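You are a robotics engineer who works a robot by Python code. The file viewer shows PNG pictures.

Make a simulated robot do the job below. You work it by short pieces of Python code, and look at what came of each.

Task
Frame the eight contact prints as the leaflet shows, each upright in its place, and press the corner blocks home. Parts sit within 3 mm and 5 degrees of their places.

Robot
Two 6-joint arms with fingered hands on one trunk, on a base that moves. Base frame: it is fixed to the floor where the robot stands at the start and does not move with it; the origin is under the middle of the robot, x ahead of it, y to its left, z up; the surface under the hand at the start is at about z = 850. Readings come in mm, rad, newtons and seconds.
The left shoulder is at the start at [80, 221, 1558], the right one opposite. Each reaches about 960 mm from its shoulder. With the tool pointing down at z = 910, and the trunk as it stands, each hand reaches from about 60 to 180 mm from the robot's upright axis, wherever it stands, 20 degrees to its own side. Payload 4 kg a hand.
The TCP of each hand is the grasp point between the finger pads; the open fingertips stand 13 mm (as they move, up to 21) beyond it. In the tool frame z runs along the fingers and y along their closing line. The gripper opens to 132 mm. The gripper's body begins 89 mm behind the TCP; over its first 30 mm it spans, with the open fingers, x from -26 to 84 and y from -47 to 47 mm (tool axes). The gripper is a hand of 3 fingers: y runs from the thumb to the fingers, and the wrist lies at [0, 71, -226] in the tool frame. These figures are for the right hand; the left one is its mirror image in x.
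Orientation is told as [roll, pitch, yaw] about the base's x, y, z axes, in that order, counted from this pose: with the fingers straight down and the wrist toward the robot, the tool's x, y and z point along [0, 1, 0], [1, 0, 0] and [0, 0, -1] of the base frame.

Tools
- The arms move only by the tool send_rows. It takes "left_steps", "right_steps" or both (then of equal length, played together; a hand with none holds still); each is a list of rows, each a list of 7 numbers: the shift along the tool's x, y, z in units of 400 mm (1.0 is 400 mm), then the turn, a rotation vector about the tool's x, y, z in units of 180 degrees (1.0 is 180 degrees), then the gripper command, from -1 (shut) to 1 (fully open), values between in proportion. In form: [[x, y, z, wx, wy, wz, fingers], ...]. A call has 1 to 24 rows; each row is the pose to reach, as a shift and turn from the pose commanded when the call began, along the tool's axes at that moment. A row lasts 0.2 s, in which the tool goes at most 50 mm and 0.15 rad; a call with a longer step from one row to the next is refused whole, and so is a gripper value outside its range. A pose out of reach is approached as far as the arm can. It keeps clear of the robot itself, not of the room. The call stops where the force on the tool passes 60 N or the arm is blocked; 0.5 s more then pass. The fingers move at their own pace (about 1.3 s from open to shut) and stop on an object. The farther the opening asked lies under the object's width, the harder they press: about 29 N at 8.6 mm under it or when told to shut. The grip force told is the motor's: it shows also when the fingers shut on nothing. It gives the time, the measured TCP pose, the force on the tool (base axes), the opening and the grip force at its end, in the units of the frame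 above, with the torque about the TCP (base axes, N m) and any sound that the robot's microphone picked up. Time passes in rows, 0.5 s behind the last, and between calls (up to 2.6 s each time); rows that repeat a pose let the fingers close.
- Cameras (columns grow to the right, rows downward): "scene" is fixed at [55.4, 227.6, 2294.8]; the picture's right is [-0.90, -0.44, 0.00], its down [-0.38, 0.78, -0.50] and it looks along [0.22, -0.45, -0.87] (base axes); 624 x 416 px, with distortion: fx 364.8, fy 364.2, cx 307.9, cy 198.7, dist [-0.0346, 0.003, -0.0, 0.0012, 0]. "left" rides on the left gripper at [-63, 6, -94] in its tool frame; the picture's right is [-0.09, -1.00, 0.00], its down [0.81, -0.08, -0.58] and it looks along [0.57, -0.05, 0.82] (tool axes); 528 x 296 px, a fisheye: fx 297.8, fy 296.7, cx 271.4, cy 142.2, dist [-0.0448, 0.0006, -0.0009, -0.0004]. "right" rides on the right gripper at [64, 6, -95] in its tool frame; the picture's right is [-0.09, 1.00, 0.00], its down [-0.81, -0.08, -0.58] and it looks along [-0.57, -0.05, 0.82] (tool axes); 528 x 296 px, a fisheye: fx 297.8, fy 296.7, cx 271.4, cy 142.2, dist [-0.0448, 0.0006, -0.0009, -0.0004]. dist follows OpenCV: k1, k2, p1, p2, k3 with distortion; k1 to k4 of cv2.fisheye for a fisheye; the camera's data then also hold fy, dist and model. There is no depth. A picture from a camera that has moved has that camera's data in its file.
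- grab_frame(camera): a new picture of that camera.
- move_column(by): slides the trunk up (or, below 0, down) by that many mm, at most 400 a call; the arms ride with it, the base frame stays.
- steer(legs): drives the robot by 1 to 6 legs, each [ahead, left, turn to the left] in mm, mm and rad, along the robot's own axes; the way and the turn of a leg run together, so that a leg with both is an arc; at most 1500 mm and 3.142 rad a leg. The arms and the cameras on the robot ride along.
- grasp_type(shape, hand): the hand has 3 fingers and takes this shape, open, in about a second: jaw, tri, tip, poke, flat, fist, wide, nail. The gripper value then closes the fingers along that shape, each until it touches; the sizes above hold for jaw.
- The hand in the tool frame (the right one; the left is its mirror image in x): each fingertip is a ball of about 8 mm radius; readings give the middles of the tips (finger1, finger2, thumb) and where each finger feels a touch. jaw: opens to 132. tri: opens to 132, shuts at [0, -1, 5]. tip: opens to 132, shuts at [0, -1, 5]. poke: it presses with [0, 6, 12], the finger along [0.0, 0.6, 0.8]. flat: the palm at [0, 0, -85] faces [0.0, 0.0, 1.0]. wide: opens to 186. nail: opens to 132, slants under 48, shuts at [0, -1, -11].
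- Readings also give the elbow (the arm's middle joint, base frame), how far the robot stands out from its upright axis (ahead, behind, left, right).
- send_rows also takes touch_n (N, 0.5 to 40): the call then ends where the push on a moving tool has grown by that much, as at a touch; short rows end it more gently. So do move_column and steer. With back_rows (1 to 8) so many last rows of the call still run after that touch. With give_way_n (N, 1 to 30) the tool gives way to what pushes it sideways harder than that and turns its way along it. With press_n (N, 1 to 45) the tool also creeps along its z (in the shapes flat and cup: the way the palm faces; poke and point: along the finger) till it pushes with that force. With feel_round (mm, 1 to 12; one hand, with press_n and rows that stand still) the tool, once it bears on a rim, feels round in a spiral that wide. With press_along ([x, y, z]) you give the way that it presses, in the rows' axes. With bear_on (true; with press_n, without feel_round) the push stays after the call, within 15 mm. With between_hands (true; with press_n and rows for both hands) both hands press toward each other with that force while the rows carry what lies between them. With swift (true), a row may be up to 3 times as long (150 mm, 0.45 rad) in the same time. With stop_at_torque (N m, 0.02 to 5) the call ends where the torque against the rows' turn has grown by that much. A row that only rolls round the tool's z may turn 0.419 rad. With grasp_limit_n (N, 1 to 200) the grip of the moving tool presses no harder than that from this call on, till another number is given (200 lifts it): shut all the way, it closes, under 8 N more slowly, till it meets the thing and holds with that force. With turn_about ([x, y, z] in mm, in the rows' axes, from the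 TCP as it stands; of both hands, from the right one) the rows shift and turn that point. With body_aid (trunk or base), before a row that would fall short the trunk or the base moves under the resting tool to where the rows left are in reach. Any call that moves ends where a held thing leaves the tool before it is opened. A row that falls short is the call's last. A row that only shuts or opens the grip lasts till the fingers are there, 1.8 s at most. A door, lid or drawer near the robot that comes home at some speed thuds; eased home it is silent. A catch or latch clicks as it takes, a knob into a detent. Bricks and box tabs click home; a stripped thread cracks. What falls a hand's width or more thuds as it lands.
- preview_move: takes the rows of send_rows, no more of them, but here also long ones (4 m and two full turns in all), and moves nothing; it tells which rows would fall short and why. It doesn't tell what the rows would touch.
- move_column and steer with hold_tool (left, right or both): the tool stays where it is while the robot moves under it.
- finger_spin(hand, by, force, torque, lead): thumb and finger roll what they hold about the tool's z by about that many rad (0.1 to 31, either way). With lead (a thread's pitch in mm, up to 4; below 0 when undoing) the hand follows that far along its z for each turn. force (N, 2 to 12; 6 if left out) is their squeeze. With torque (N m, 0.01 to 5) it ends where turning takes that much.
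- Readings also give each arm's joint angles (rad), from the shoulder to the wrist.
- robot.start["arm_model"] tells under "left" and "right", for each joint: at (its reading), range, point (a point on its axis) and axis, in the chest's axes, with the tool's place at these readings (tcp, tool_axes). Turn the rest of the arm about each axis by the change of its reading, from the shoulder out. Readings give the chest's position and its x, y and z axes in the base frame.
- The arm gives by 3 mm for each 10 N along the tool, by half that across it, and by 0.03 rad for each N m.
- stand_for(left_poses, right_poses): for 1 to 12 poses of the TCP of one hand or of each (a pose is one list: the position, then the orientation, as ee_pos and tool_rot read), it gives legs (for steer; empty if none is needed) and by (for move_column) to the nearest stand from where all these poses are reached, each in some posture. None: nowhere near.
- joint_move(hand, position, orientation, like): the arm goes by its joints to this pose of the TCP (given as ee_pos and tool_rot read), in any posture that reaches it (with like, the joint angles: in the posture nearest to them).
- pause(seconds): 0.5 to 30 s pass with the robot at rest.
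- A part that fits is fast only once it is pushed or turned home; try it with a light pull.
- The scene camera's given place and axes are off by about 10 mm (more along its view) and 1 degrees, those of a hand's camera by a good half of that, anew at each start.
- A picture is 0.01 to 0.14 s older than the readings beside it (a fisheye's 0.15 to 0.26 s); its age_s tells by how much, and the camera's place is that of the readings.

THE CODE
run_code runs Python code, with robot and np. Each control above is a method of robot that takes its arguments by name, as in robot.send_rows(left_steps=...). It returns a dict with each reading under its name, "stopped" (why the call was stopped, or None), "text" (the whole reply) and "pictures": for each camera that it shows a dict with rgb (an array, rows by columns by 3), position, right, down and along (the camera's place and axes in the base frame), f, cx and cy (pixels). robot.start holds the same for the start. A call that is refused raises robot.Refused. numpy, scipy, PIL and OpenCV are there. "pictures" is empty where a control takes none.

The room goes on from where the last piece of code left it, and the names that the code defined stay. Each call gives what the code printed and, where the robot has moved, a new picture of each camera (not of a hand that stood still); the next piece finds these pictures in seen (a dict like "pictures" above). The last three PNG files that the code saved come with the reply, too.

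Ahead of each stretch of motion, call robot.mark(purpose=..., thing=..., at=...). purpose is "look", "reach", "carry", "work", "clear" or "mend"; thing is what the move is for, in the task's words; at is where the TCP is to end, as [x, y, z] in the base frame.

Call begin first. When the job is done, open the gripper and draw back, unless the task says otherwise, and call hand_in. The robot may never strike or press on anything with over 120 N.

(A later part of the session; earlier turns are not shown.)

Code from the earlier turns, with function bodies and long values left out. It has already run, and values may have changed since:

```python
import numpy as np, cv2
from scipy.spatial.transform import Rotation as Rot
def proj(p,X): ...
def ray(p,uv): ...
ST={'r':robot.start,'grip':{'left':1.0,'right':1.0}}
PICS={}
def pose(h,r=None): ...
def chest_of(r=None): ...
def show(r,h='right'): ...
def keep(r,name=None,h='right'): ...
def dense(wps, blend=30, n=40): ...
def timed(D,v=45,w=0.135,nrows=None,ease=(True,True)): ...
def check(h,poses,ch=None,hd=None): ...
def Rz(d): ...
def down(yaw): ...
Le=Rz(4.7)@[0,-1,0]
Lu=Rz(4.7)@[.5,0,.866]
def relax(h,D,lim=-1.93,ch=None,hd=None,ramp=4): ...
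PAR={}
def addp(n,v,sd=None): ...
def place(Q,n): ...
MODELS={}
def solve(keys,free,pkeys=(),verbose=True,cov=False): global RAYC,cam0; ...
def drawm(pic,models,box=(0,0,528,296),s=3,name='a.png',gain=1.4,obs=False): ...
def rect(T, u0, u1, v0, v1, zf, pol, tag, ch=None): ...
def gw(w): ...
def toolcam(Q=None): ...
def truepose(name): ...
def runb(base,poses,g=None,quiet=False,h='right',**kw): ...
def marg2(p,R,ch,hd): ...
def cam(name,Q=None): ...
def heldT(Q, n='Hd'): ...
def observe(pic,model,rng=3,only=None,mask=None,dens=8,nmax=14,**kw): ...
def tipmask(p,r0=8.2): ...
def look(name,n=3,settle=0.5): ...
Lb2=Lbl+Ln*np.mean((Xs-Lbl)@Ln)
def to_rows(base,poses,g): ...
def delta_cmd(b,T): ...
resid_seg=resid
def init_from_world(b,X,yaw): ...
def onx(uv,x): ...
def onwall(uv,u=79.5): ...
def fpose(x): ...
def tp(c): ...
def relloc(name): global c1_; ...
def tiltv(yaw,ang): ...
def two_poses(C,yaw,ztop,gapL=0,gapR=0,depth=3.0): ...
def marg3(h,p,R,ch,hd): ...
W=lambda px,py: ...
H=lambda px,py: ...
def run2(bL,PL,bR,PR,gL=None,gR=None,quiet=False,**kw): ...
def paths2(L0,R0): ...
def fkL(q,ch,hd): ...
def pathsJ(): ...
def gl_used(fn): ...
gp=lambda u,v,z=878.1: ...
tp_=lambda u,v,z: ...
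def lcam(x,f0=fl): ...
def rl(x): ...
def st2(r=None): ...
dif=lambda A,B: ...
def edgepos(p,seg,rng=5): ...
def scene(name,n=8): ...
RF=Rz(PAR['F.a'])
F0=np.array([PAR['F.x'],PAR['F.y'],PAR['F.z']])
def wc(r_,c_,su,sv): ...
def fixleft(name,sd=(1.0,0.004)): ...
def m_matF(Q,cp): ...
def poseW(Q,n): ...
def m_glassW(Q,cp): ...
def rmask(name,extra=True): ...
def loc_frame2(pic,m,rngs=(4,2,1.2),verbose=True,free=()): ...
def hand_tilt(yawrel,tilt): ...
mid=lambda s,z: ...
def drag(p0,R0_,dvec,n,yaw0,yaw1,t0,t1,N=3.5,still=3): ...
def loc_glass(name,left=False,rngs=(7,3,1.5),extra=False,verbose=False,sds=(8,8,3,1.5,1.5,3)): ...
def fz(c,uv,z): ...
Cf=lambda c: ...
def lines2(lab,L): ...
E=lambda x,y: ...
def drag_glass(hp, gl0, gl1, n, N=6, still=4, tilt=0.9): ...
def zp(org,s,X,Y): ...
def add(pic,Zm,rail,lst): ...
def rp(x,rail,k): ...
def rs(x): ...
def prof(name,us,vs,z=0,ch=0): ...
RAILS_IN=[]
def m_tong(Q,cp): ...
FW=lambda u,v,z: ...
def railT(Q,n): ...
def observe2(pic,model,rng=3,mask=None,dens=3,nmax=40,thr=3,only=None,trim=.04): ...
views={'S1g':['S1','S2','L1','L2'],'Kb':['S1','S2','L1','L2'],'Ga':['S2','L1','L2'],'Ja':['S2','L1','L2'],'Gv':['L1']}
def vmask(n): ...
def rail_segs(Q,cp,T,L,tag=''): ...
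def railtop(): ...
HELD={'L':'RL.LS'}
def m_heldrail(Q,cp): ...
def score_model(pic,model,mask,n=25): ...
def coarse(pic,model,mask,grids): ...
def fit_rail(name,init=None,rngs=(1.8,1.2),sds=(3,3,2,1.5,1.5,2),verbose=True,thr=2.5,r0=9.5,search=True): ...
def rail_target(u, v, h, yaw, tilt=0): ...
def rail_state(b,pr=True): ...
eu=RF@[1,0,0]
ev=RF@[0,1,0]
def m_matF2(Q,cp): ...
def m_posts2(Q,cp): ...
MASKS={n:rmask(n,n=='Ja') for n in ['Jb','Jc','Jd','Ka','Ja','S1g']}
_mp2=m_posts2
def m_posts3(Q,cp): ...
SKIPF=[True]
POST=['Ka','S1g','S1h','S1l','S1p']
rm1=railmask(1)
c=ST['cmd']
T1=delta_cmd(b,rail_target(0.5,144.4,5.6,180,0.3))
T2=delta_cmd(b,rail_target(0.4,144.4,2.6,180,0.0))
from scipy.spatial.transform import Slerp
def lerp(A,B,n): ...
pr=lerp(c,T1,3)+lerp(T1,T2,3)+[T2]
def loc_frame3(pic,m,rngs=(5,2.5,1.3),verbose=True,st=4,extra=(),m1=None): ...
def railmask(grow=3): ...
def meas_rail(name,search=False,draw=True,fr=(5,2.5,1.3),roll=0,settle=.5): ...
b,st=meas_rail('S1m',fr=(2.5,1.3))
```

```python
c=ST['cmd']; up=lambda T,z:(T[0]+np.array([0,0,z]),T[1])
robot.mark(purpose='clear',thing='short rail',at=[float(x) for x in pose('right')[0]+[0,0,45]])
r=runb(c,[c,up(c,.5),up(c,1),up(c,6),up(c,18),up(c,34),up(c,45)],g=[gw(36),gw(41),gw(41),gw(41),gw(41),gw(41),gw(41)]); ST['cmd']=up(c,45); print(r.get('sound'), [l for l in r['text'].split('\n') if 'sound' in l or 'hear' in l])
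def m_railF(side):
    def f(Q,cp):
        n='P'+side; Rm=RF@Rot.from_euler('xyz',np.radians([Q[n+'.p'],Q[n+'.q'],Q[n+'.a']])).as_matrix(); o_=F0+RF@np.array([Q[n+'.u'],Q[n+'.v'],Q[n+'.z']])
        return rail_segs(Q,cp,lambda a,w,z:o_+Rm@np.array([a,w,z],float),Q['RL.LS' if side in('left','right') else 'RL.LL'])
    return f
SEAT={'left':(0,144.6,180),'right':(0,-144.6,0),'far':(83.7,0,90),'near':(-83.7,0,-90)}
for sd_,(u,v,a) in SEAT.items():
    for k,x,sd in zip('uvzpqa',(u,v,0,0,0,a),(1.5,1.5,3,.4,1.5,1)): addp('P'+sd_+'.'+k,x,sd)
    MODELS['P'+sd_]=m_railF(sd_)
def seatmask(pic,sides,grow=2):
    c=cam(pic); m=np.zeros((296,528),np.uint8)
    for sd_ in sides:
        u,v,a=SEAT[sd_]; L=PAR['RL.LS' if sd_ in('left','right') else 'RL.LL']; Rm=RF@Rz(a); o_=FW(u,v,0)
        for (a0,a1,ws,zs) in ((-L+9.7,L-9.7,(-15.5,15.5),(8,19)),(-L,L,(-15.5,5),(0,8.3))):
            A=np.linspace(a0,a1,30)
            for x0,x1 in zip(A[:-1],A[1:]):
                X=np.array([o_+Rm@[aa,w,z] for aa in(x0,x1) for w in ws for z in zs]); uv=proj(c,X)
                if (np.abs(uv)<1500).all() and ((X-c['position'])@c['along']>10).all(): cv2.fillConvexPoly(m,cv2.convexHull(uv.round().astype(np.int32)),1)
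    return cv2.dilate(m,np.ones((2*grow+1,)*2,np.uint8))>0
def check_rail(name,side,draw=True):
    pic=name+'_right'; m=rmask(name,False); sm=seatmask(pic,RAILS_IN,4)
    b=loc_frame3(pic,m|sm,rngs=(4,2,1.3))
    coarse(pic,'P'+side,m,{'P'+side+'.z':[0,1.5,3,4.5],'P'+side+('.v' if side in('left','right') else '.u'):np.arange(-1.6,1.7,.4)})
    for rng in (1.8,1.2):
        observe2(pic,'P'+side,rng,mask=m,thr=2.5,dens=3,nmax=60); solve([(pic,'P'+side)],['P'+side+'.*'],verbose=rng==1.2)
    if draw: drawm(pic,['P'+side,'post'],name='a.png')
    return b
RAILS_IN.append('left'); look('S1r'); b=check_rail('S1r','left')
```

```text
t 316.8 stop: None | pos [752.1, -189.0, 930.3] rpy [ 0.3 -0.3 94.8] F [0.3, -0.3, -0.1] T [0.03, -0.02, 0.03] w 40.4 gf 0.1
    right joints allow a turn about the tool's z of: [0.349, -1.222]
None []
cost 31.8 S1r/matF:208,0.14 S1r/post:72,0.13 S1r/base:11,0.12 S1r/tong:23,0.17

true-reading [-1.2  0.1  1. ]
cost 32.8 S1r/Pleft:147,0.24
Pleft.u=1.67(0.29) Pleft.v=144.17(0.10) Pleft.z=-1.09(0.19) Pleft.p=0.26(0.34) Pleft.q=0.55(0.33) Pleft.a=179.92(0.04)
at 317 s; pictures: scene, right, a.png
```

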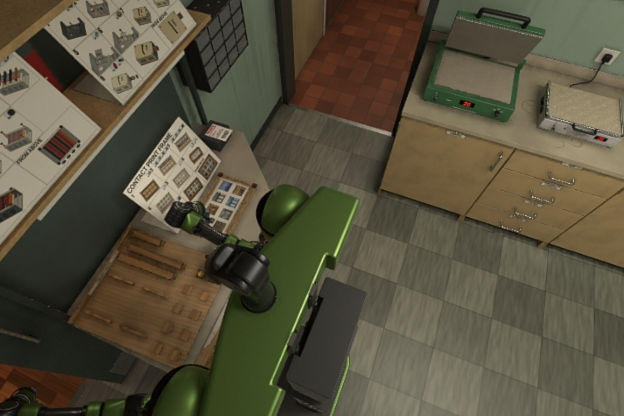

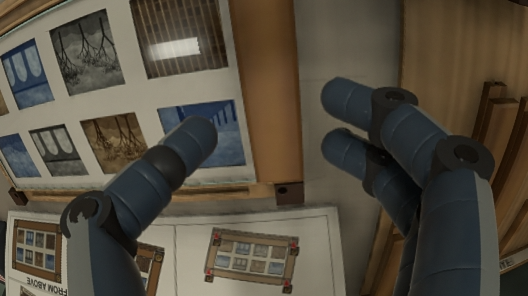

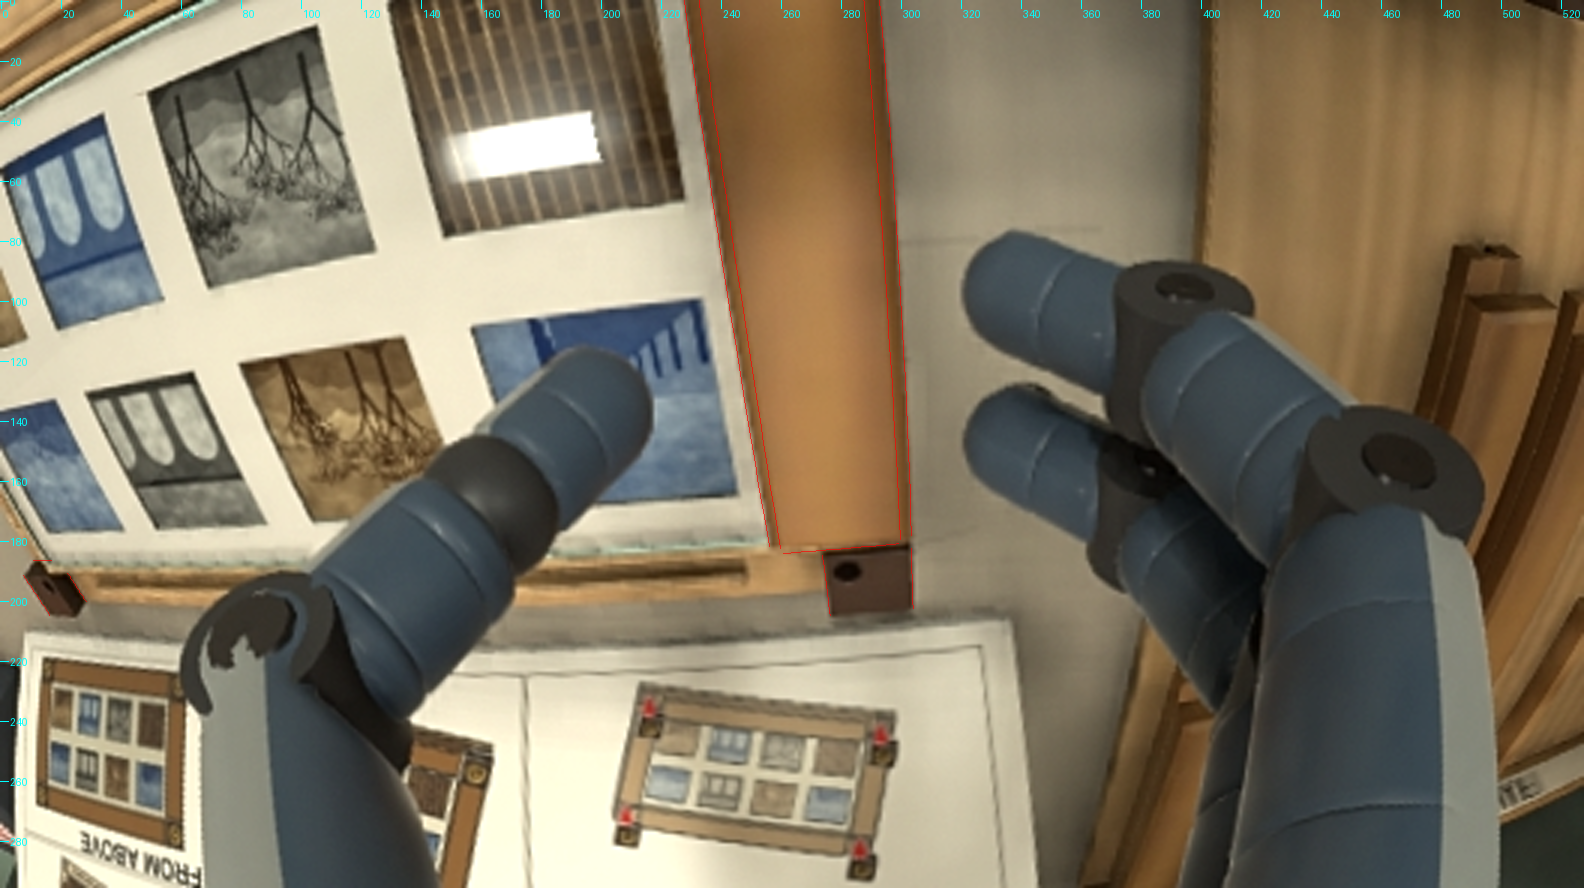

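```python
for k in ('W','h1','hs','ch','cz','ten','LL','LS'): addp('RL.'+k,PAR['RL.'+k]*.993,.05)
addp('RL.z0',862.2,.6)
keys=[(n+'_right',r_) for n,rs_ in views.items() for r_ in rs_ if n!='S1g' or True]
solve(keys,['RL.z0','S1.*','S2.*','L1.*','L2.*'],verbose=True)
ch,hd=chest_of()
def rpos(n,a=0,z=0): return np.array([PAR[n+'.x'],PAR[n+'.y'],railtop()+z])+Rz(PAR[n+'.a'])@[a,0,0]
jobs={'S2h':(rpos('S2',-45,50),95.5),'S2':(rpos('S2',-20),95.5),'rs':(FW(-20,-145,21),94.4),'L2a':(rpos('L2',10),95.4),'L1a':(rpos('L1',10),95.5),'far':(FW(84,0,21),-175.6),'L1b':(rpos('L1',-10),-84.5),'L2b':(rpos('L2',-10),-84.6),'near':(FW(-84,0,21),-175.6)}
print('     '+' '.join('%5s'%k for k in jobs))
for cz in (1431,1400,1380,1360,1340,1320,1300):
    print(cz,' '.join('%5.2f'%marg2(p,down(y),[ch[0],ch[1],cz],hd) for p,y in jobs.values()))
```

```text
cost 581.0 S1g/S1:104,0.43 S1g/S2:92,0.31 S1g/L1:61,0.38 S1g/L2:60,0.73 Kb/S1:3,0.46 Kb/S2:96,0.60 Kb/L1:17,0.21 Kb/L2:50,0.36 Ga/S2:77,0.46 Ga/L1:117,0.22 Ga/L2:90,0.33 Ja/S2:115,1.30 Ja/L1:9,0.36 Ja/L2:59,0.87 Gv/L1:52,0.26
RL.z0=860.87(0.04) S1.x=784.35(0.12) S1.y=-72.19(0.03) S1.a=185.77(0.05) S2.x=971.88(0.06) S2.y=-56.18(0.03) S2.a=5.50(0.06) L1.x=898.04(0.06) L1.y=50.16(0.03) L1.a=5.47(0.02) L2.x=888.95(0.04) L2.y=-3.17(0.03) L2.a=5.33(0.02)
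       S2h    S2    rs   L2a   L1a   far   L1b   L2b  near
1431  0.40 -1.00  0.72  0.43 -1.00  0.40  0.54  0.45  0.54
1400  0.32 -1.00  0.65  0.34 -1.00  0.37  0.46  0.37  0.50
1380  0.27 -1.00  0.60  0.29  0.35  0.35  0.41  0.33  0.48
1360  0.23  0.32  0.56  0.24  0.29  0.34  0.37  0.28  0.46
1340  0.19  0.39  0.51  0.19  0.23  0.32  0.33  0.24  0.43
1320  0.15  0.34  0.47  0.15  0.18  0.30  0.29  0.21  0.41
1300  0.12  0.29  0.43  0.11  0.14  0.29  0.25  0.17  0.36
at 317 s; pictures: none, as the robot has not moved
```

```python
tc_=toolcam()
def hx(uv,x):
    d=ray(tc_,np.array([uv],float))[0]; return (tc_['position']+d*(x-tc_['position'][0])/d[0]).round(1)
print('thumb ring',hx((86,208),11),'outer',hx((61,215),5),hx((66,296),0),'mid joint',hx((164,165),0),'outer',hx((143,152),0),hx((103,190),0))
print('finger1 ring',hx((465,152),23),hx((495,160),18),hx((499,296),12),hx((394,96),22),hx((418,99),17))
# leaflet left edge: plane through camera and edge pixels, from three views
def plane(n,uvs):
    c=cam(n); d=ray(c,np.array(uvs,float)); N=np.linalg.svd(d)[2][-1]; return N,N@c['position']
Pl=[plane('Kb_right',[(208.5,37),(207,170),(210,294)]),plane('S1r_right',[(337,206),(345.5,294)]),plane('S1g_right',[(199.5,202),(201,294)]),plane('Ja_right',[(298,201),(322,294)])]
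for z in (853,900,930,980,1030,1080):
    A=np.array([p[0][:2] for p in Pl]); y=np.array([p[1]-p[0][2]*z for p in Pl]); s=np.linalg.lstsq(A,y,rcond=None)[0]; print(z,s.round(1),(A@s-y).round(1))
print(Lb2,Le,Lu)
```

```text
thumb ring [ 11.  -53.3 -45.9] outer [  5.  -70.9 -44.3] [  0.  -58.  -71.5] mid joint [ -0.  -39.5 -13.6] outer [  0.  -52.3  -4.1] [  0.  -62.2 -26.3]
finger1 ring [ 23.   48.1 -47.9] [ 18.   61.6 -47.1] [ 12.   46.4 -80.8] [ 22.   40.3 -16.9] [ 17.   52.7 -10.4]
853 [ 873.6 -135.1] [ 0.6  1.  -0.6 -1. ]
900 [ 899.9 -132.8] [ 0.5  0.7 -0.4 -0.7]
930 [ 916.7 -131.4] [ 0.4  0.4 -0.3 -0.5]
980 [ 944.6 -128.9] [ 0.2  0.1 -0.2 -0.1]
1030 [ 972.6 -126.5] [ 0.  -0.2 -0.   0.2]
1080 [1000.6 -124. ] [-0.2 -0.6  0.1  0.6]
[ 873.99 -135.25  853.74] [ 0.08 -1.    0.  ] [0.5  0.04 0.87]
at 317 s; pictures: none, as the robot has not moved
```

```python
c=ST['cmd']; b=truepose('S1r_right')
robot.mark(purpose='reach',thing='short rail',at=[float(x) for x in rpos('S2',-20)])
H_=delta_cmd(b,(np.array([897.,-47,1004]),down(95.5)))
D=dense([c,(c[0]+[55,85,40],H_[1]),H_],60); pr=timed(D,v=42,w=.1); print(len(pr),check('right',pr)[0].min())
r=runb(c,pr,g=gw(41)); ST['cmd']=H_
r=robot.move_column(by=-86); keep(r); show(r,'right'); ST['cmd']=(H_[0]-[0,0,86],H_[1]); print(chest_of(),pose('left')[0])
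pk=look('S2g'); views['S2g']=['S2','L1','L2']
def loc_rails(name,rails,main,rngs=(2,1.3)):
    pic=name+'_right'; m=rmask(name,False)
    for k in 'xyz': addp(pic+'.t'+k,0,2.5 if k!='z' else 1.2)
    s0={}
    coarse(pic,main,m,{pic+'.tx':np.arange(-3,3.1,1),pic+'.ty':np.arange(-3,3.1,.5),pic+'.tz':[-1,0,1]})
    for rng in rngs:
        for r_ in rails: observe2(pic,r_,rng,mask=m,thr=3,dens=3,nmax=50)
        solve([(pic,r_) for r_ in rails],[pic+'.*'],verbose=rng==rngs[-1])
    b=truepose(pic); print('true-reading',(b[0]-PICS[pic]['tcp']).round(1)); return b
b=loc_rails('S2g',['S2','L2','L1'],'S2')
drawm('S2g_right',['S2','L1','L2'],name='a.png',gain=1.6)
```

```text
8 0.10498336724922619
t 319.3 stop: None | pos [898.2, -48.1, 1005.0] rpy [-0.4  0.1 95.5] F [0.1, -0.5, 0.0] T [0.01, 0.01, 0.0] w 40.4 gf 0.0
    right joints allow a turn about the tool's z of: [0.175, -1.396]
t 321.0 stop: None | pos [897.8, -48.3, 919.2] rpy [-0.5  0.1 95.5] F [1.0, -0.5, -0.1] T [0.0, 0.02, 0.01] w 40.4 gf 0.0
(array([ 203.4,   95.2, 1347.1]), np.float64(0.04501461577452702)) [857.3 635.5 911.1]
cost 83.4 S2g/S2:116,0.43 S2g/L2:55,0.42 S2g/L1:35,0.27

true-reading [ 0.7 -0.9 -0.3]
at 321 s; pictures: scene, right, left, a.png
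```

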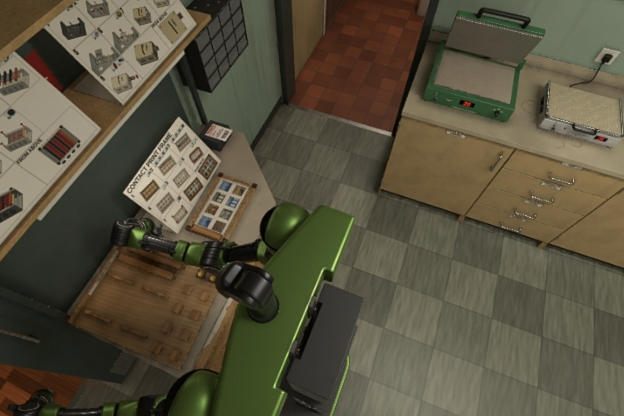

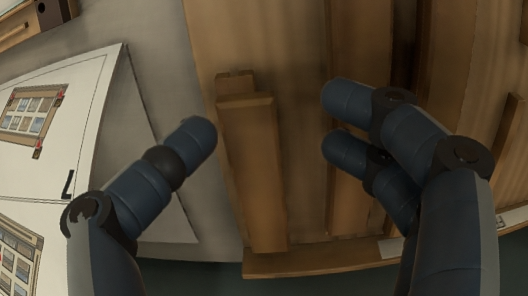

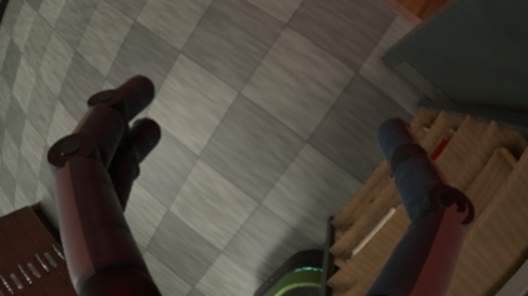

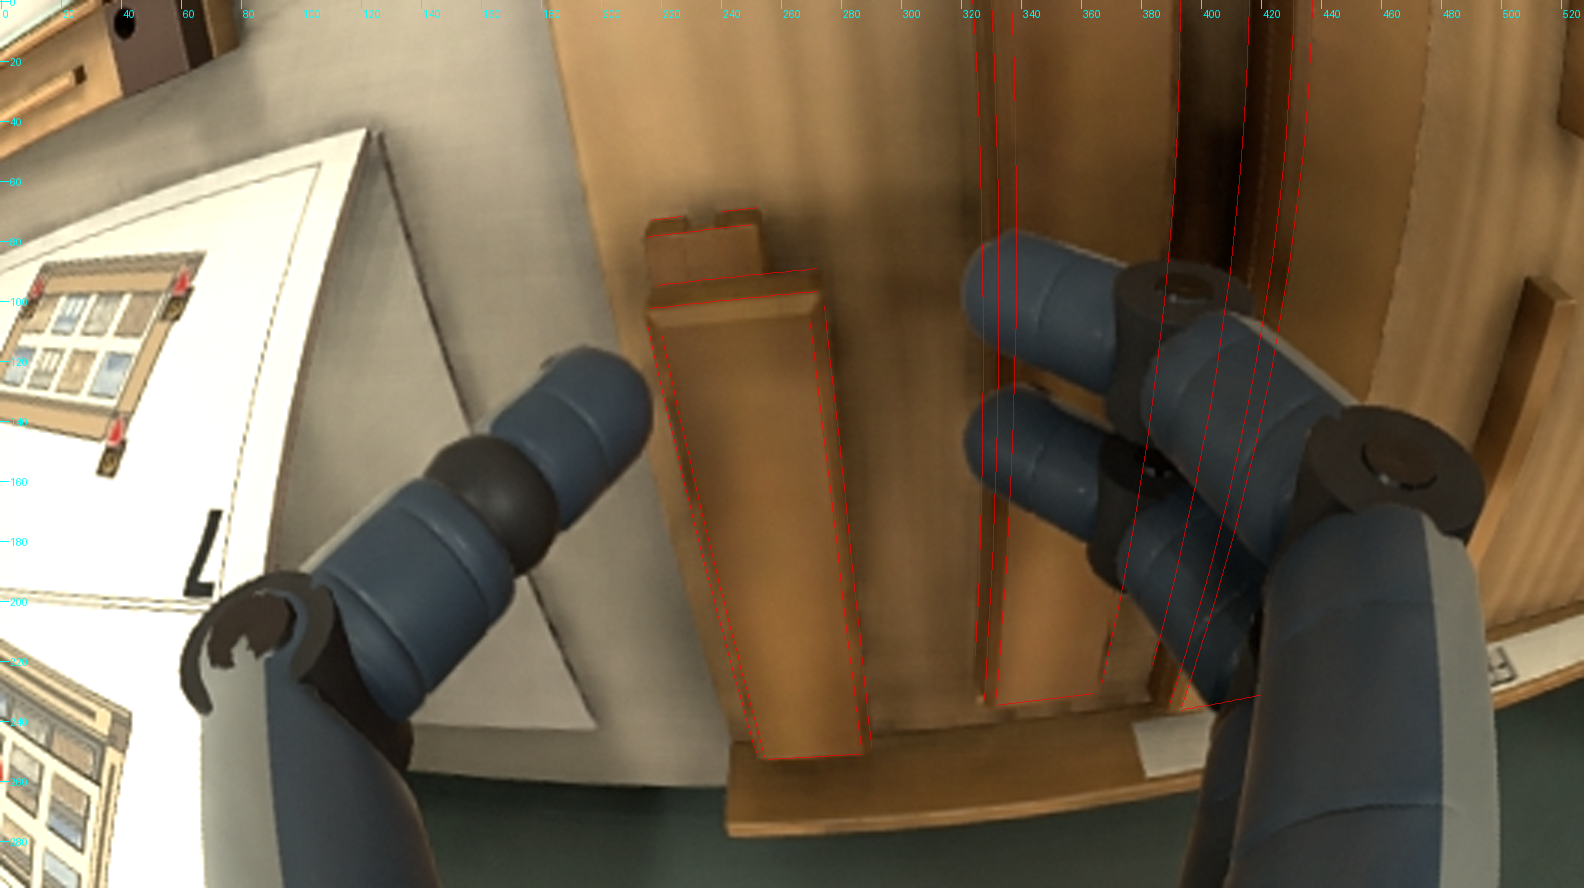

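```python
c=ST['cmd']
G=(rpos('S2',-20,0.2),down(95.5)); Gc=delta_cmd(b,G)
D=dense([c,(Gc[0]+[-10,5,27],Gc[1]),(Gc[0]+[0,0,19],Gc[1]),Gc],8); pr=timed(D,v=15,w=.1); print(len(pr),check('right',pr)[0].min())
r=runb(c,pr,touch_n=8) if False else runb(c,pr); ST['cmd']=Gc
pk=look('S2d'); b=truepose('S2d_right'); print(b[0],G[0])
ini=init_from_world(b,rpos('S2'),PAR['S2.a']); print(np.round(ini,1))
fit_rail('S2d',ini,sds=(3,3,2,.3,1,2))
drawm('S2d_tool',['heldrail'],name='a.png',gain=1.7)
```

```text
8 0.16267099424742582
t 324.1 stop: None | pos [952.6, -56.8, 880.5] rpy [-0.5  0.1 95.5] F [0.6, 0.3, -0.1] T [-0.02, 0.0, 0.02] w 40.4 gf 0.1
    right joints allow a turn about the tool's z of: [0.175, -1.396]
[951.48 -56.1  881.07] [951.97 -58.1  880.36]
[ -20.3   -2.     1.1    0.1   -0.5 -180. ]
cost 26.5 S2/heldrail:113,0.26
Hd.x=-19.90(0.05) Hd.y=-1.25(0.02) Hd.z=-0.61(0.10) Hd.p=0.05(0.26) Hd.q=-0.27(0.09) Hd.a=-180.04(0.03)
at 325 s; pictures: scene, right, a.png
```

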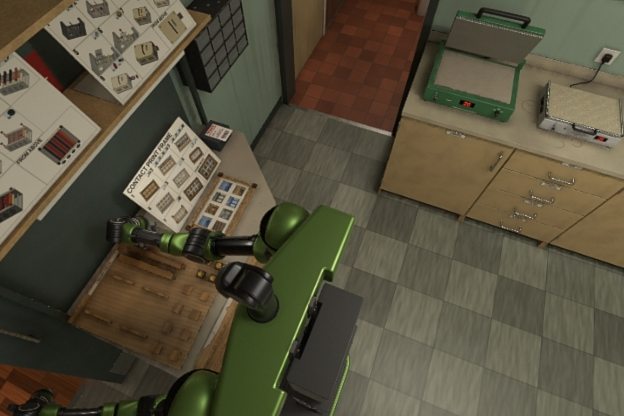

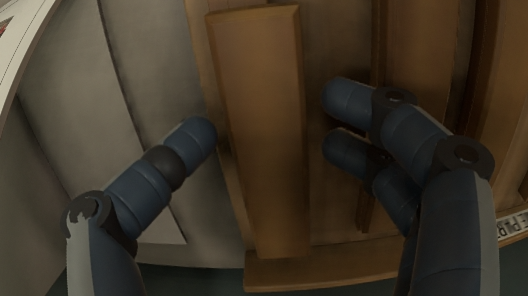

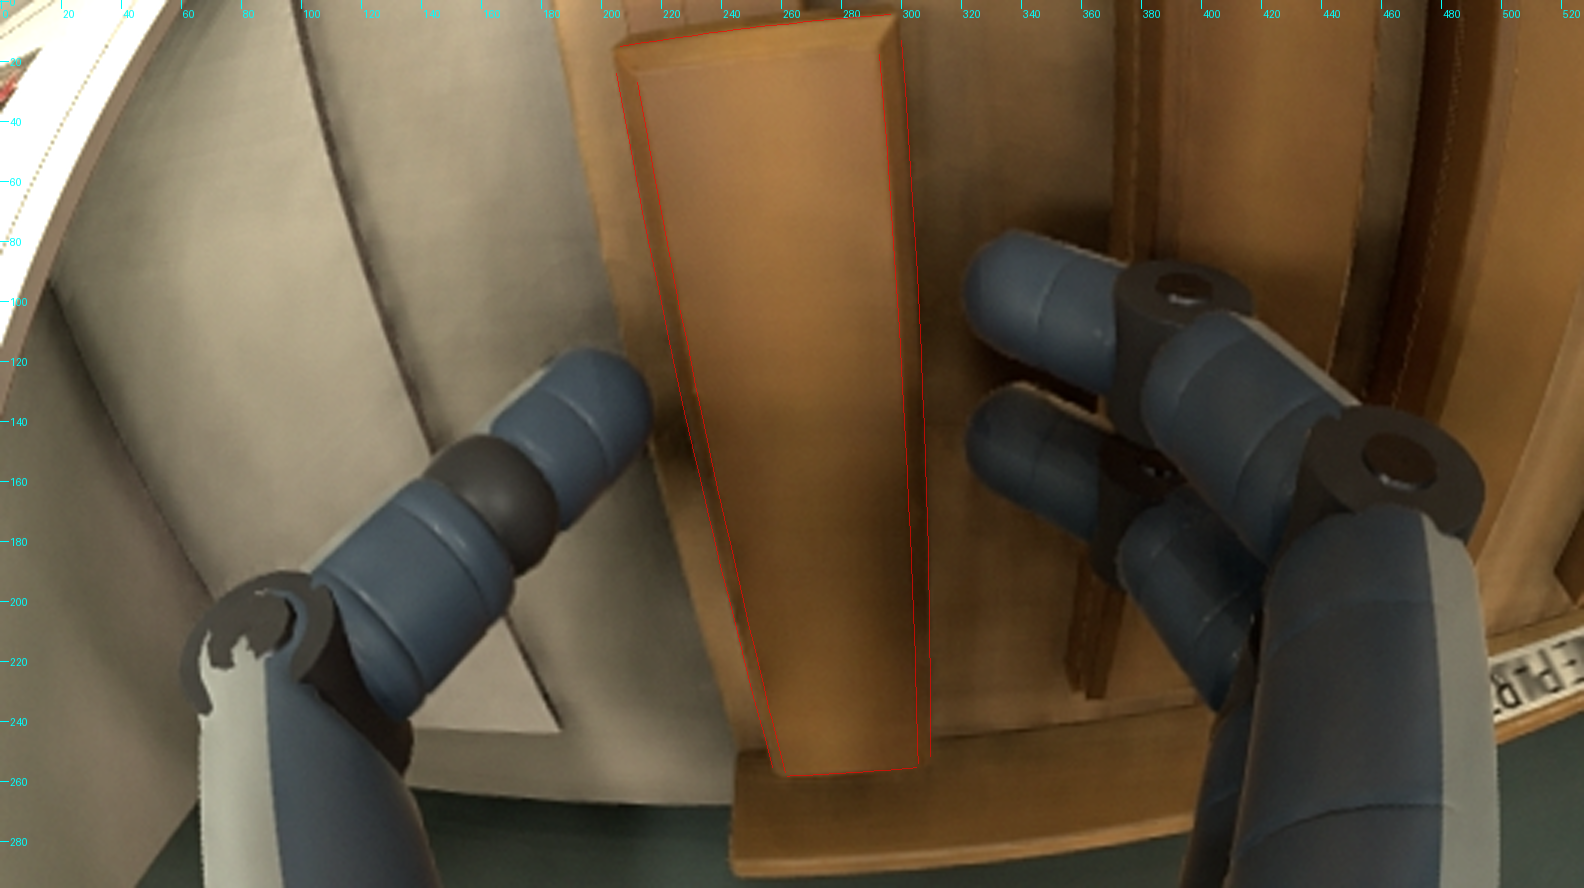

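```python
c=ST['cmd']; c2=(c[0]+c[1]@[0,-1.0,0],c[1])
r=runb(c,[c2,c2],g=[gw(36),-1],grasp_limit_n=16); ST['cmd']=c2
pk=look('S2c',settle=0); fit_rail('S2c',[-19.9,0,-.6,0,-.27,-180],sds=(2,2,1,.3,1,2))
b=truepose('S2c_right')
assert 25<ST['r']['right_gripper_width']<30
T=rail_target(-1.5,-144.6,18,0,2.0); off=ST['cmd'][0]-b[0]; Tc=delta_cmd(b,T); c=ST['cmd']
robot.mark(purpose='carry',thing='short rail',at=[float(x) for x in rail_target(0,-144.6,4,0)[0]])
Wp=lambda x,y,z,R=None:(np.array([x,y,z],float)+off,c[1] if R is None else R)
D=dense([c,Wp(952,-56,908),Wp(905,-46,920),Wp(772,-58,926),Wp(757,-430,922,Tc[1]),Tc],40)
pr=timed(D,v=40,w=.1)
def leaf_clear(pr,pts):
    out=[]
    for p,R in pr:
        dd=[]
        for t in pts:
            X=p-off+R@np.array(t,float); d=X-Lb2; s,t_=np.clip(d@Le,0,420),np.clip(d@Lu,0,300); dd.append(np.linalg.norm(d-s*Le-t_*Lu))
        out.append(min(dd))
    return np.round(out).astype(int)
def handpts(rail=True):
    P_=[(x,y,z) for x in(-11,11) for y,z in((-66,-40),(-58,-70),(-58,-24),(-47,-95),(-30,10))]+[(x,y,z) for x in(-26,26) for y,z in((60,-45),(47,-95),(30,10),(-47,-120),(47,-120))]+[(84,y,z) for y in(-47,47) for z in(-89,-120)]
    if rail:
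        o_,Rm=heldT(PAR); L=PAR[HELD['L']]; P_+=[tuple(o_+Rm@[a,w,z]) for a in np.linspace(-L,L,9) for w in(-15,15) for z in(0,-19)]
    return P_
print(len(pr),check('right',pr)[0].min(),leaf_clear(pr,handpts()))
print([ (p-off).round().astype(int).tolist() for p,_ in pr[:10]])
```

```text
t 326.0 stop: None | pos [951.4, -57.5, 880.4] rpy [-0.4  0.1 95.5] F [0.4, -0.2, -0.3] T [-0.01, 0.04, 0.01] w 27.9 gf 16.3
    right_touch: [[10.8, 16.2, 5.3], [-11.8, 15.9, 4.6], [-0.5, -14.8, 3.1]]
    right joints allow a turn about the tool's z of: [0.175, -1.396]
cost 22.3 S2/heldrail:87,0.21
Hd.x=-19.96(0.05) Hd.y=-0.71(0.03) Hd.z=-0.46(0.12) Hd.p=-0.17(0.26) Hd.q=-0.12(0.10) Hd.a=-180.61(0.03)
18 -0.03991879230889994 [16 14 29 55 72 63 38 33 37 41 45 48 52 56 59 59 58 57]
[[952, -57, 896], [931, -52, 913], [893, -48, 920], [854, -51, 922], [815, -54, 924], [780, -68, 925], [770, -105, 925], [769, -144, 925], [767, -183, 925], [765, -222, 924]]
at 326 s; pictures: scene, right
```

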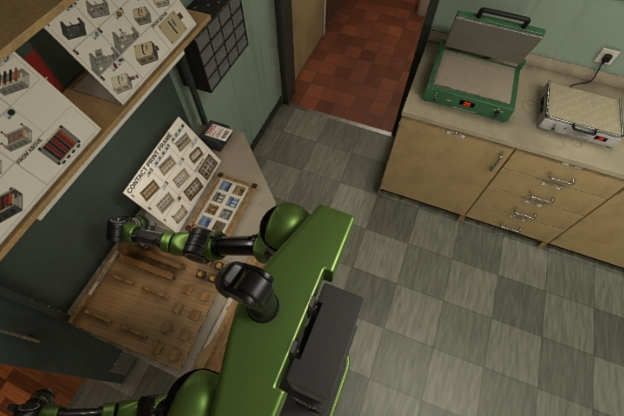

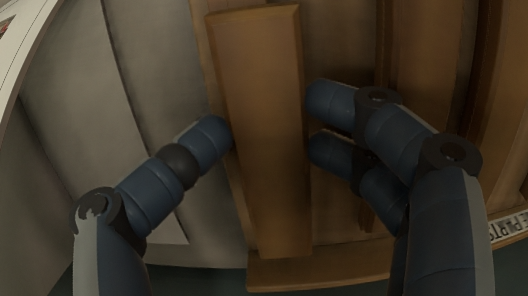

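```python
D0=[Wp(951.5,-57,885),Wp(951,-56.5,895),Wp(945,-54,906)]
D=dense([D0[-1],Wp(905,-46,918),Wp(778,-58,921),Wp(757,-430,919,Tc[1]),Tc],40)
D=relax('right',D,lim=-1.92,ramp=7)
pr=D0+timed(D,v=40,w=.1,ease=(False,True))
ms,j=check('right',pr); print(len(pr),ms.round(2),leaf_clear(pr,handpts()))
o_,Rm=heldT(PAR); L=PAR['RL.LS']
print([int(min((p-off+R@(o_+Rm@[a,0,-19.3]))[2] for a in(-L,L))) for p,R in pr]); print([int(np.degrees(np.arccos(-R[2,2]))) for p,R in pr])
txt=robot.preview_move(right_steps=to_rows(c,pr,-1))['text'].split('\n')[0]; print(txt)
assert txt.startswith('every') and ms.min()>0
r=runb(c,pr); ST['cmd']=Tc
b,st=meas_rail('S2h')
```

```text
20 [0.4  0.37 0.31 0.19 0.12 0.11 0.11 0.1  0.13 0.16 0.18 0.2  0.22 0.24 0.27 0.32 0.36 0.42 0.46 0.48] [19 17 15 19 43 68 71 56 35 36 38 41 43 46 50 54 58 59 58 57]
[866, 876, 887, 895, 896, 892, 889, 890, 890, 892, 893, 896, 898, 900, 899, 897, 895, 889, 882, 879]
[0, 0, 0, 1, 4, 8, 12, 12, 11, 10, 8, 5, 3, 1, 1, 1, 2, 2, 2, 2]
every row is in reach
t 331.3 stop: None | pos [755.0, -478.2, 892.9] rpy [ 1.7 -0.1 94.1] F [0.0, -0.6, -0.6] T [-0.06, -0.01, -0.07] w 27.5 gf 15.8
    right_touch: [[11.1, 15.0, 5.2], [-11.2, 16.3, 4.5], [0.3, -15.3, 2.9]]
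    right joints allow a turn about the tool's z of: [0.873, -0.698]
cost 27.8 S2/heldrail:110,0.24
Hd.x=-20.39(0.05) Hd.y=-0.60(0.03) Hd.z=-0.37(0.11) Hd.p=-0.41(0.23) Hd.q=-0.77(0.10) Hd.a=-180.10(0.03)
cost 4.7 S2h/matF:54,0.14 S2h/post:3,0.09 S2h/base:9,0.17 S2h/tong:8,0.22

true-reading [-1.2  2.1  1.8]
far end [  76.1 -143.     6.5] near end [ -78.8 -142.5   13.7] centre [  -1.3 -142.7   10.1] roll -0.2
F [0.8, -0.8, -0.7] T [0.01, 0.01, -0.05]
at 332 s; pictures: scene, right, a.png, b.png
```

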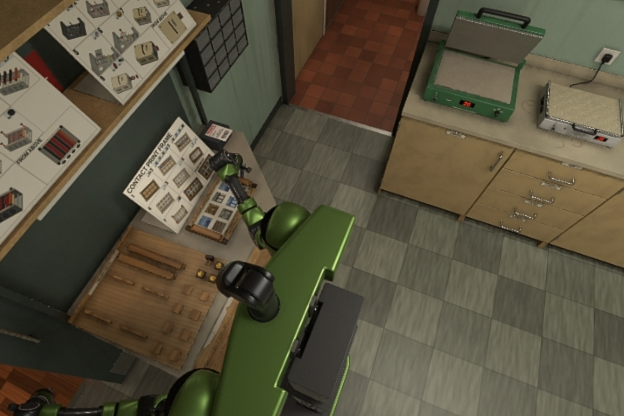

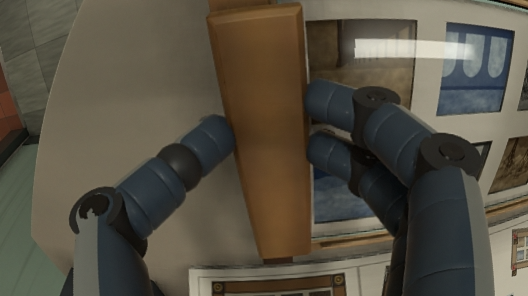

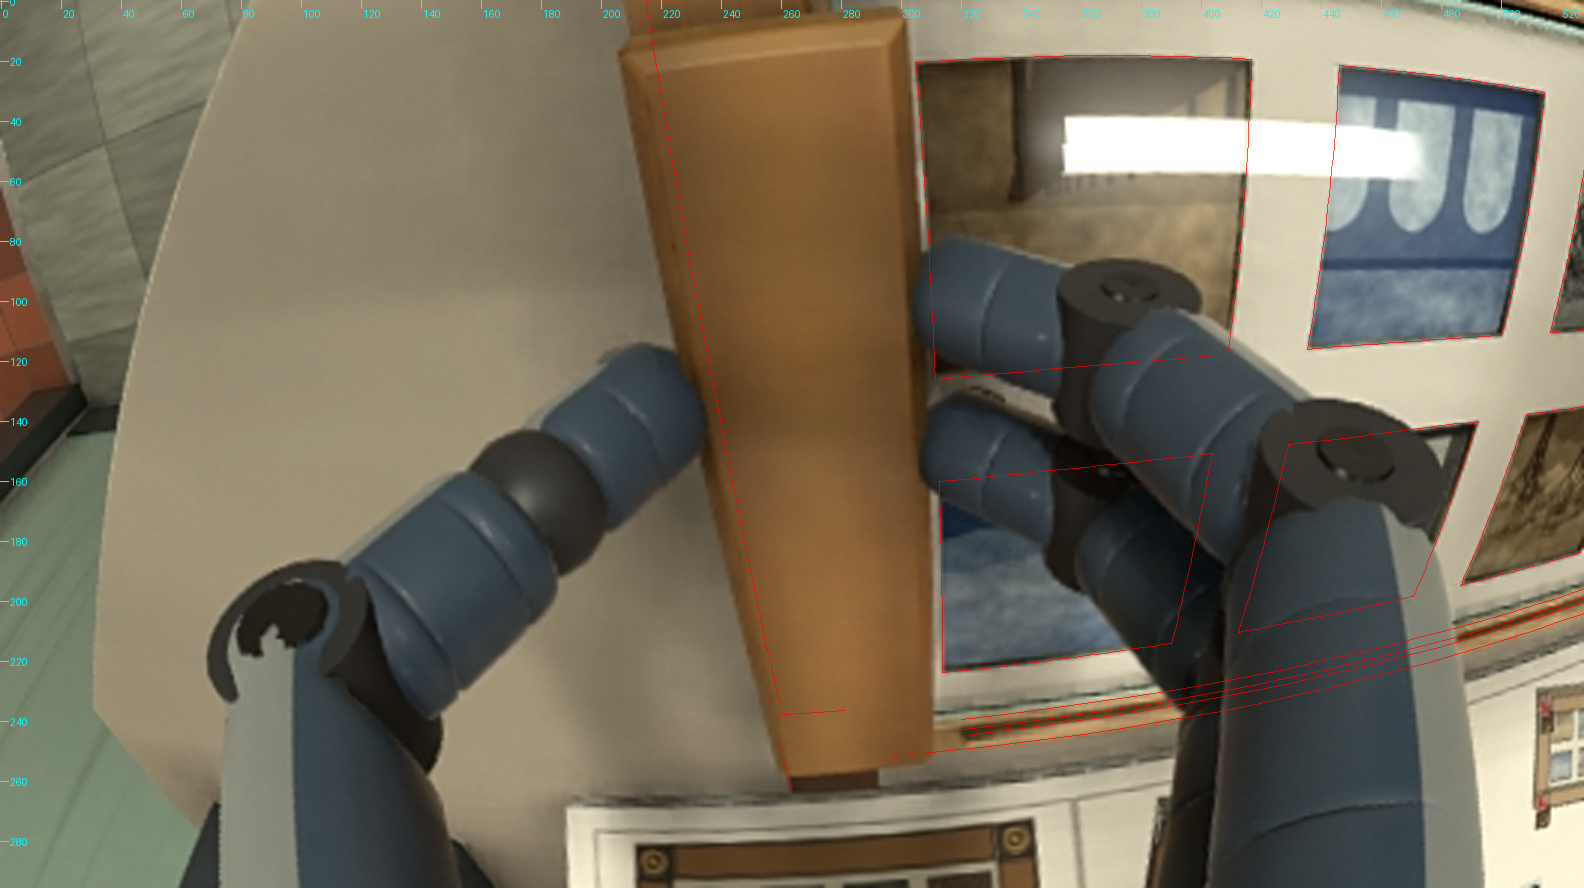

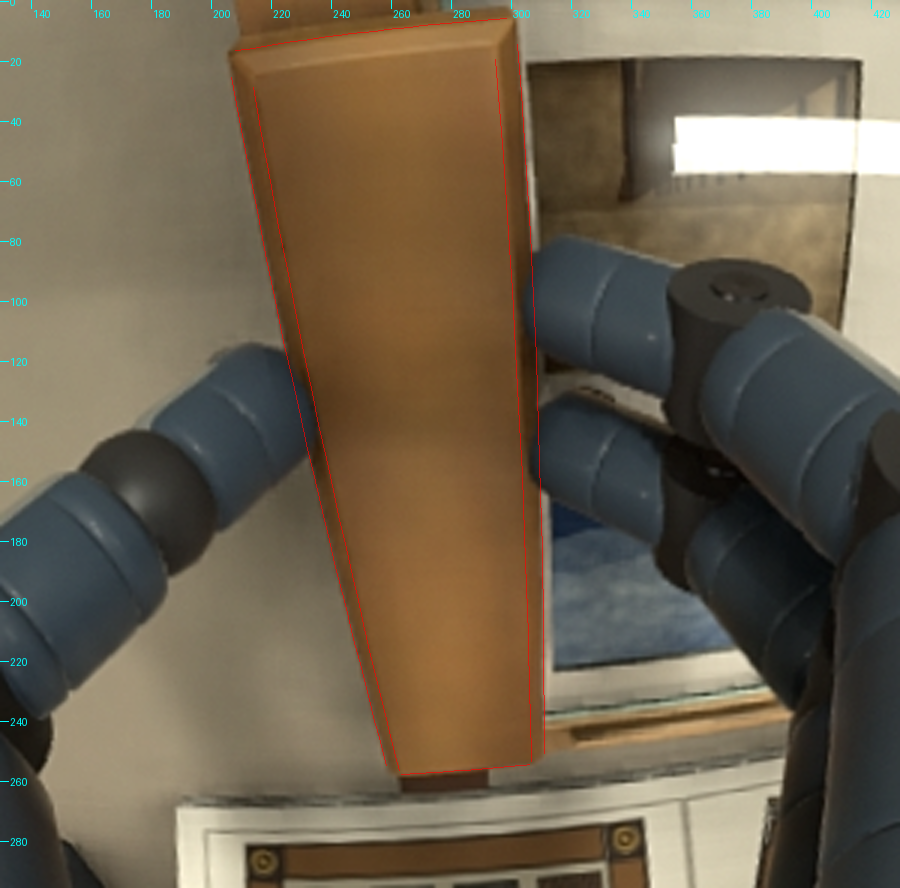

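```python
def m_posts3(Q,cp):
    o=_mp2(Q,cp); T=place(Q,'F')
    for su in (1,-1):
        for sv in (1,-1):
            us=sorted([su*(Q['F.hu']-Q['F.pi']),su*(Q['F.hu']+Q['F.po'])]); vs=sorted([sv*(Q['F.hv']-Q['F.pi']),sv*(Q['F.hv']+Q['F.po'])])
            o.update(rect(T,*us,*vs,lambda m,N: Q['F.zp'] if (cp-m)@N<5 else None,1,'q%d%d'%(su,sv)))
    for k in list(o):
        if k in('q11f','q1-1f') and SKIPF[0]: del o[k]
        elif k[0]=='q' and k[1:-1] in BLOCKS_IN or k[0]=='r' and k[1:-1] in BLOCKS_IN: del o[k]
    return o
BLOCKS_IN=[]; MODELS['post']=m_posts3
def fmask(name):
    # tight finger mask from colour: the fingers are dark blue-grey or grey inside the generous mask
    return tipmask(PICS[name+'_right'],8.2)
b=loc_frame3('S2h_right',fmask('S2h')|railmask(2),rngs=(2.5,1.3),m1=railmask(1)); rail_state(b); print(resid_seg('S2h_right','post'))
T0=rail_target(0.3,-144.6,8.3,0,2.0); T1=rail_target(0.4,-144.6,6,0,0.3); T2=rail_target(0.4,-144.6,3.9,0,0.0)
pr=lerp(b,T0,2)+[T0]+lerp(T0,T1,2)+lerp(T1,T2,2)+[T2]
r=runb(b,pr,touch_n=3.0); ST['cmd']=T2
def meas_rail(name,search=False,draw=True,fr=(5,2.5,1.3),roll=0,settle=.5):
    pk=look(name,settle=settle); pic=name+'_right'
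    ini=[PAR['Hd.'+k] for k in 'xyzpqa']; ini[3]=roll
    fit_rail(name,ini,sds=(2,1,.7,.25,1,1),search=search)
    sm=seatmask(pic,RAILS_IN,4) if RAILS_IN else False
    b=loc_frame3(pic,fmask(name)|railmask(2)|sm,rngs=fr,m1=fmask(name)|railmask(1)|sm); st=rail_state(b)
    print('F',ST['r']['right_contact_force'],'T',ST['r']['right_wrist_torque'])
    if draw:
        drawm(pic,['matF','tong','post','base'],name='a.png'); drawm(name+'_tool',['heldrail'],box=(130,0,430,296),s=3,name='b.png')
    return b,st
b,st=meas_rail('S2m',fr=(3,1.3))
```

```text
cost 6.4 S2h/matF:63,0.15 S2h/post:6,0.12 S2h/base:9,0.17 S2h/tong:8,0.22

true-reading [-1.2  2.2  1.8]
far end [  76.1 -143.     6.5] near end [ -78.8 -142.5   13.7] centre [  -1.3 -142.7   10.1] roll -0.2
{'q1-1r': (3, -0.09, 0.03), 'q1-1l': (3, 0.05, 0.0)}
t 333.9 stop: None | pos [754.4, -479.2, 889.9] rpy [-0.7 -0.3 94. ] F [0.2, -0.5, 1.7] T [0.0, 0.04, 0.0] w 28.0 gf 16.0
    right_touch: [[11.2, 14.1, 4.8], [-10.8, 15.2, 5.1], [0.1, -15.5, 3.1]]
    right joints allow a turn about the tool's z of: [1.047, -0.698]
cost 31.4 S2/heldrail:105,0.26
Hd.x=-20.71(0.05) Hd.y=-0.58(0.02) Hd.z=0.80(0.11) Hd.p=-0.28(0.23) Hd.q=-3.22(0.10) Hd.a=-180.38(0.03)
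cost 9.3 S2m/matF:64,0.10 S2m/post:18,0.13 S2m/base:9,0.21 S2m/tong:8,0.15

true-reading [-0.4  2.  -0.4]
far end [  76.4 -143.9    0.8] near end [ -78.5 -143.8    8.2] centre [  -1.  -143.9    4.5] roll -0.0
F [0.8, -0.6, 0.7] T [0.02, 0.04, -0.05]
at 334 s; pictures: scene, right, a.png, b.png
```

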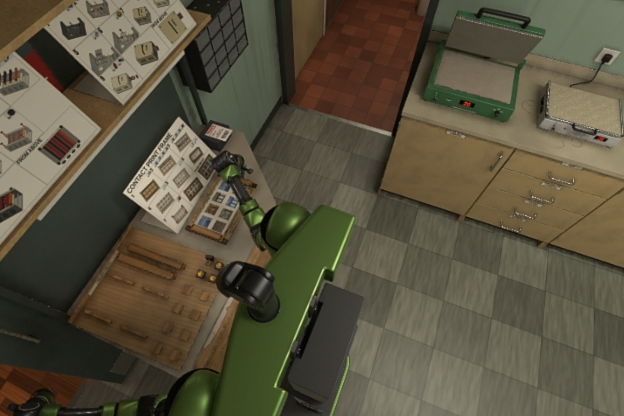

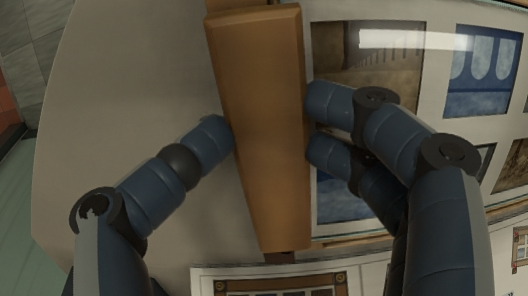

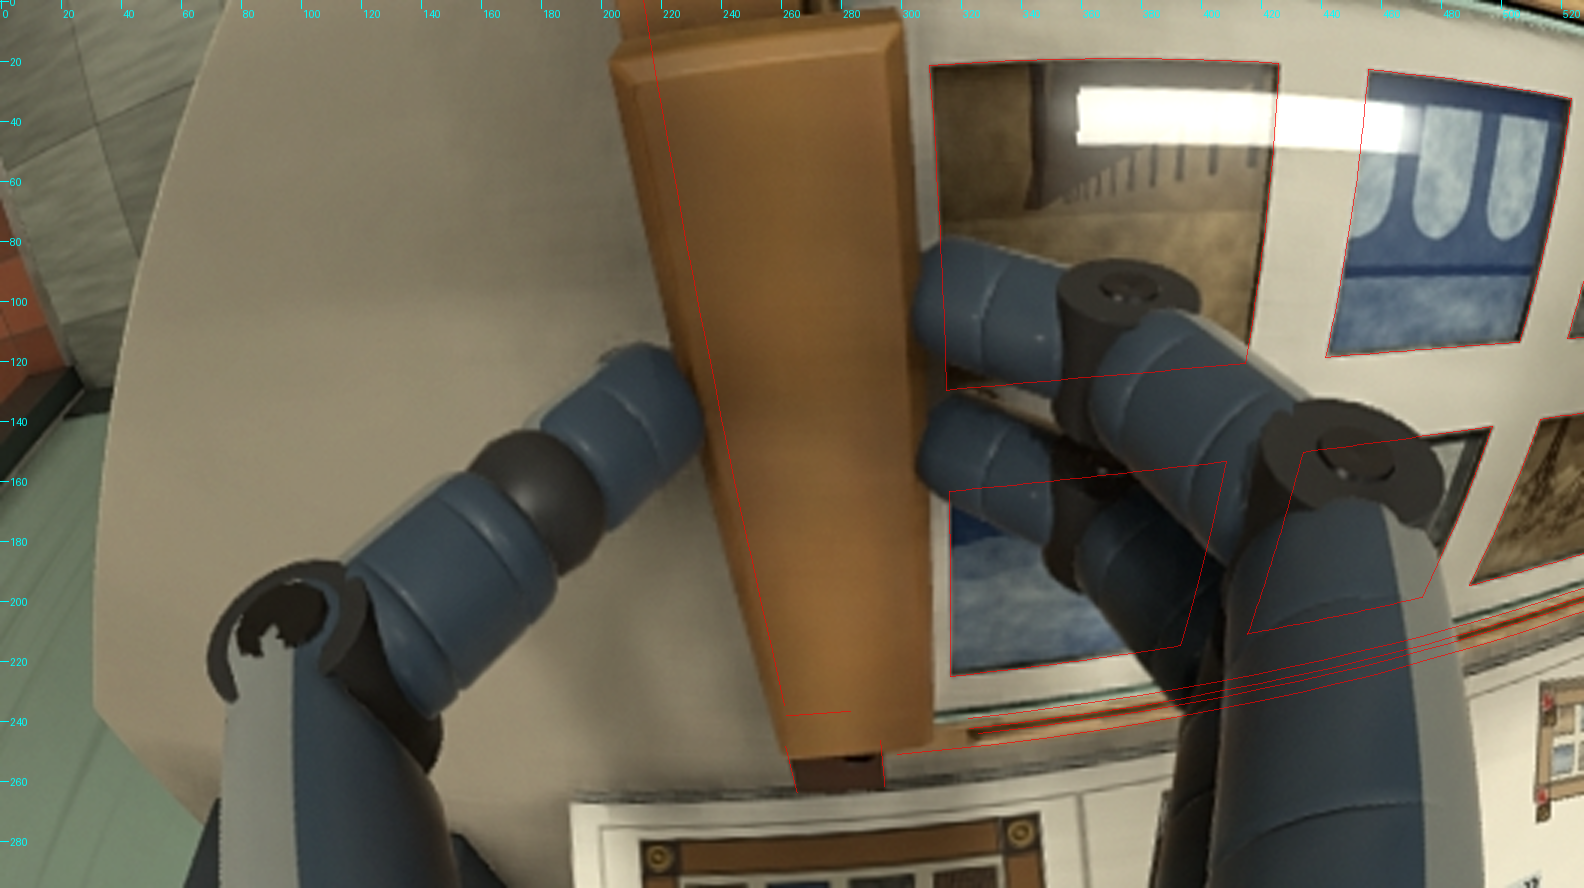

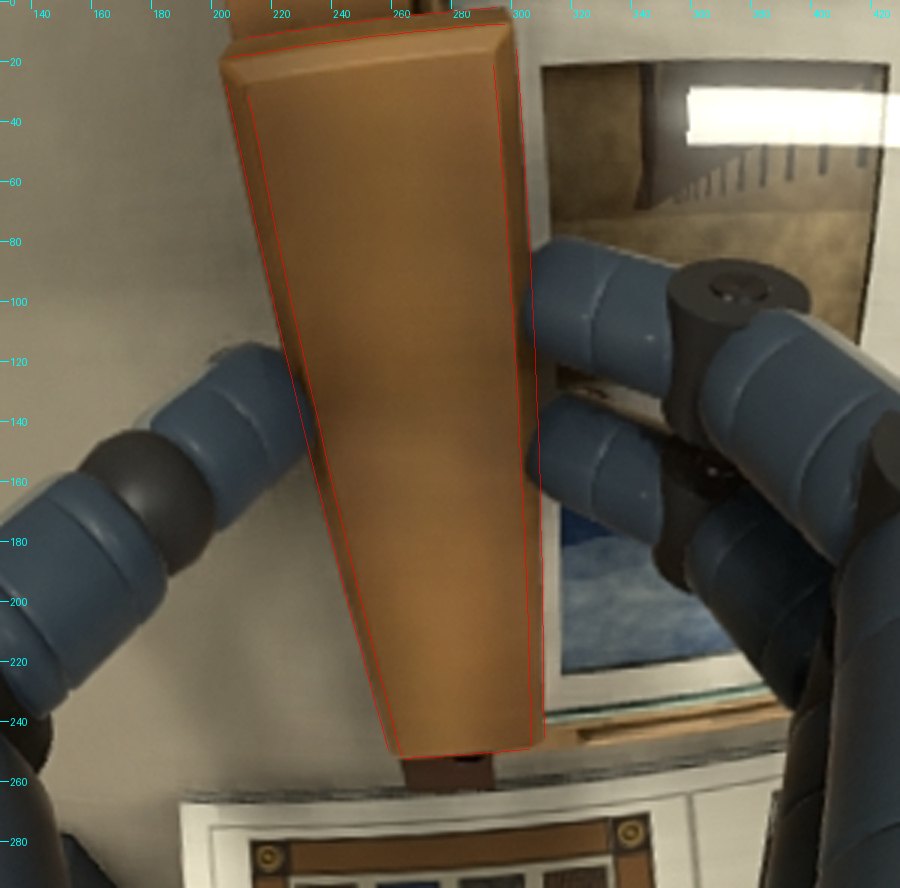

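```python
P1=[(b[0]+eu*d-ev*.4,b[1]) for d in (1.2,2.4,2.4,2.4)]
r=runb(b,P1); ST['cmd']=P1[-1]
b,st=meas_rail('S2n',fr=(3,1.3),draw=False)
```

```text
t 335.3 stop: None | pos [755.8, -480.8, 888.2] rpy [-0.6 -0.4 94.1] F [-1.0, 0.2, -0.4] T [0.01, 0.0, -0.01] w 28.0 gf 15.7
    right_touch: [[11.3, 13.9, 4.5], [-11.7, 16.7, 5.2], [0.3, -15.8, 3.3]]
    right joints allow a turn about the tool's z of: [1.047, -0.698]
cost 39.6 S2/heldrail:119,0.29
Hd.x=-20.51(0.07) Hd.y=-0.43(0.02) Hd.z=-0.17(0.11) Hd.p=-0.47(0.23) Hd.q=-1.84(0.12) Hd.a=-180.75(0.03)
cost 11.1 S2n/matF:63,0.14 S2n/post:6,0.47 S2n/base:8,0.33 S2n/tong:9,0.30

true-reading [-0.3  2.5  0.8]
far end [  78.4 -144.5    3.6] near end [ -76.7 -145.6    7.2] centre [   0.8 -145.1    5.4] roll -0.1
F [-0.9, 1.0, -0.9] T [0.02, 0.03, 0.03]
at 336 s; pictures: scene
```

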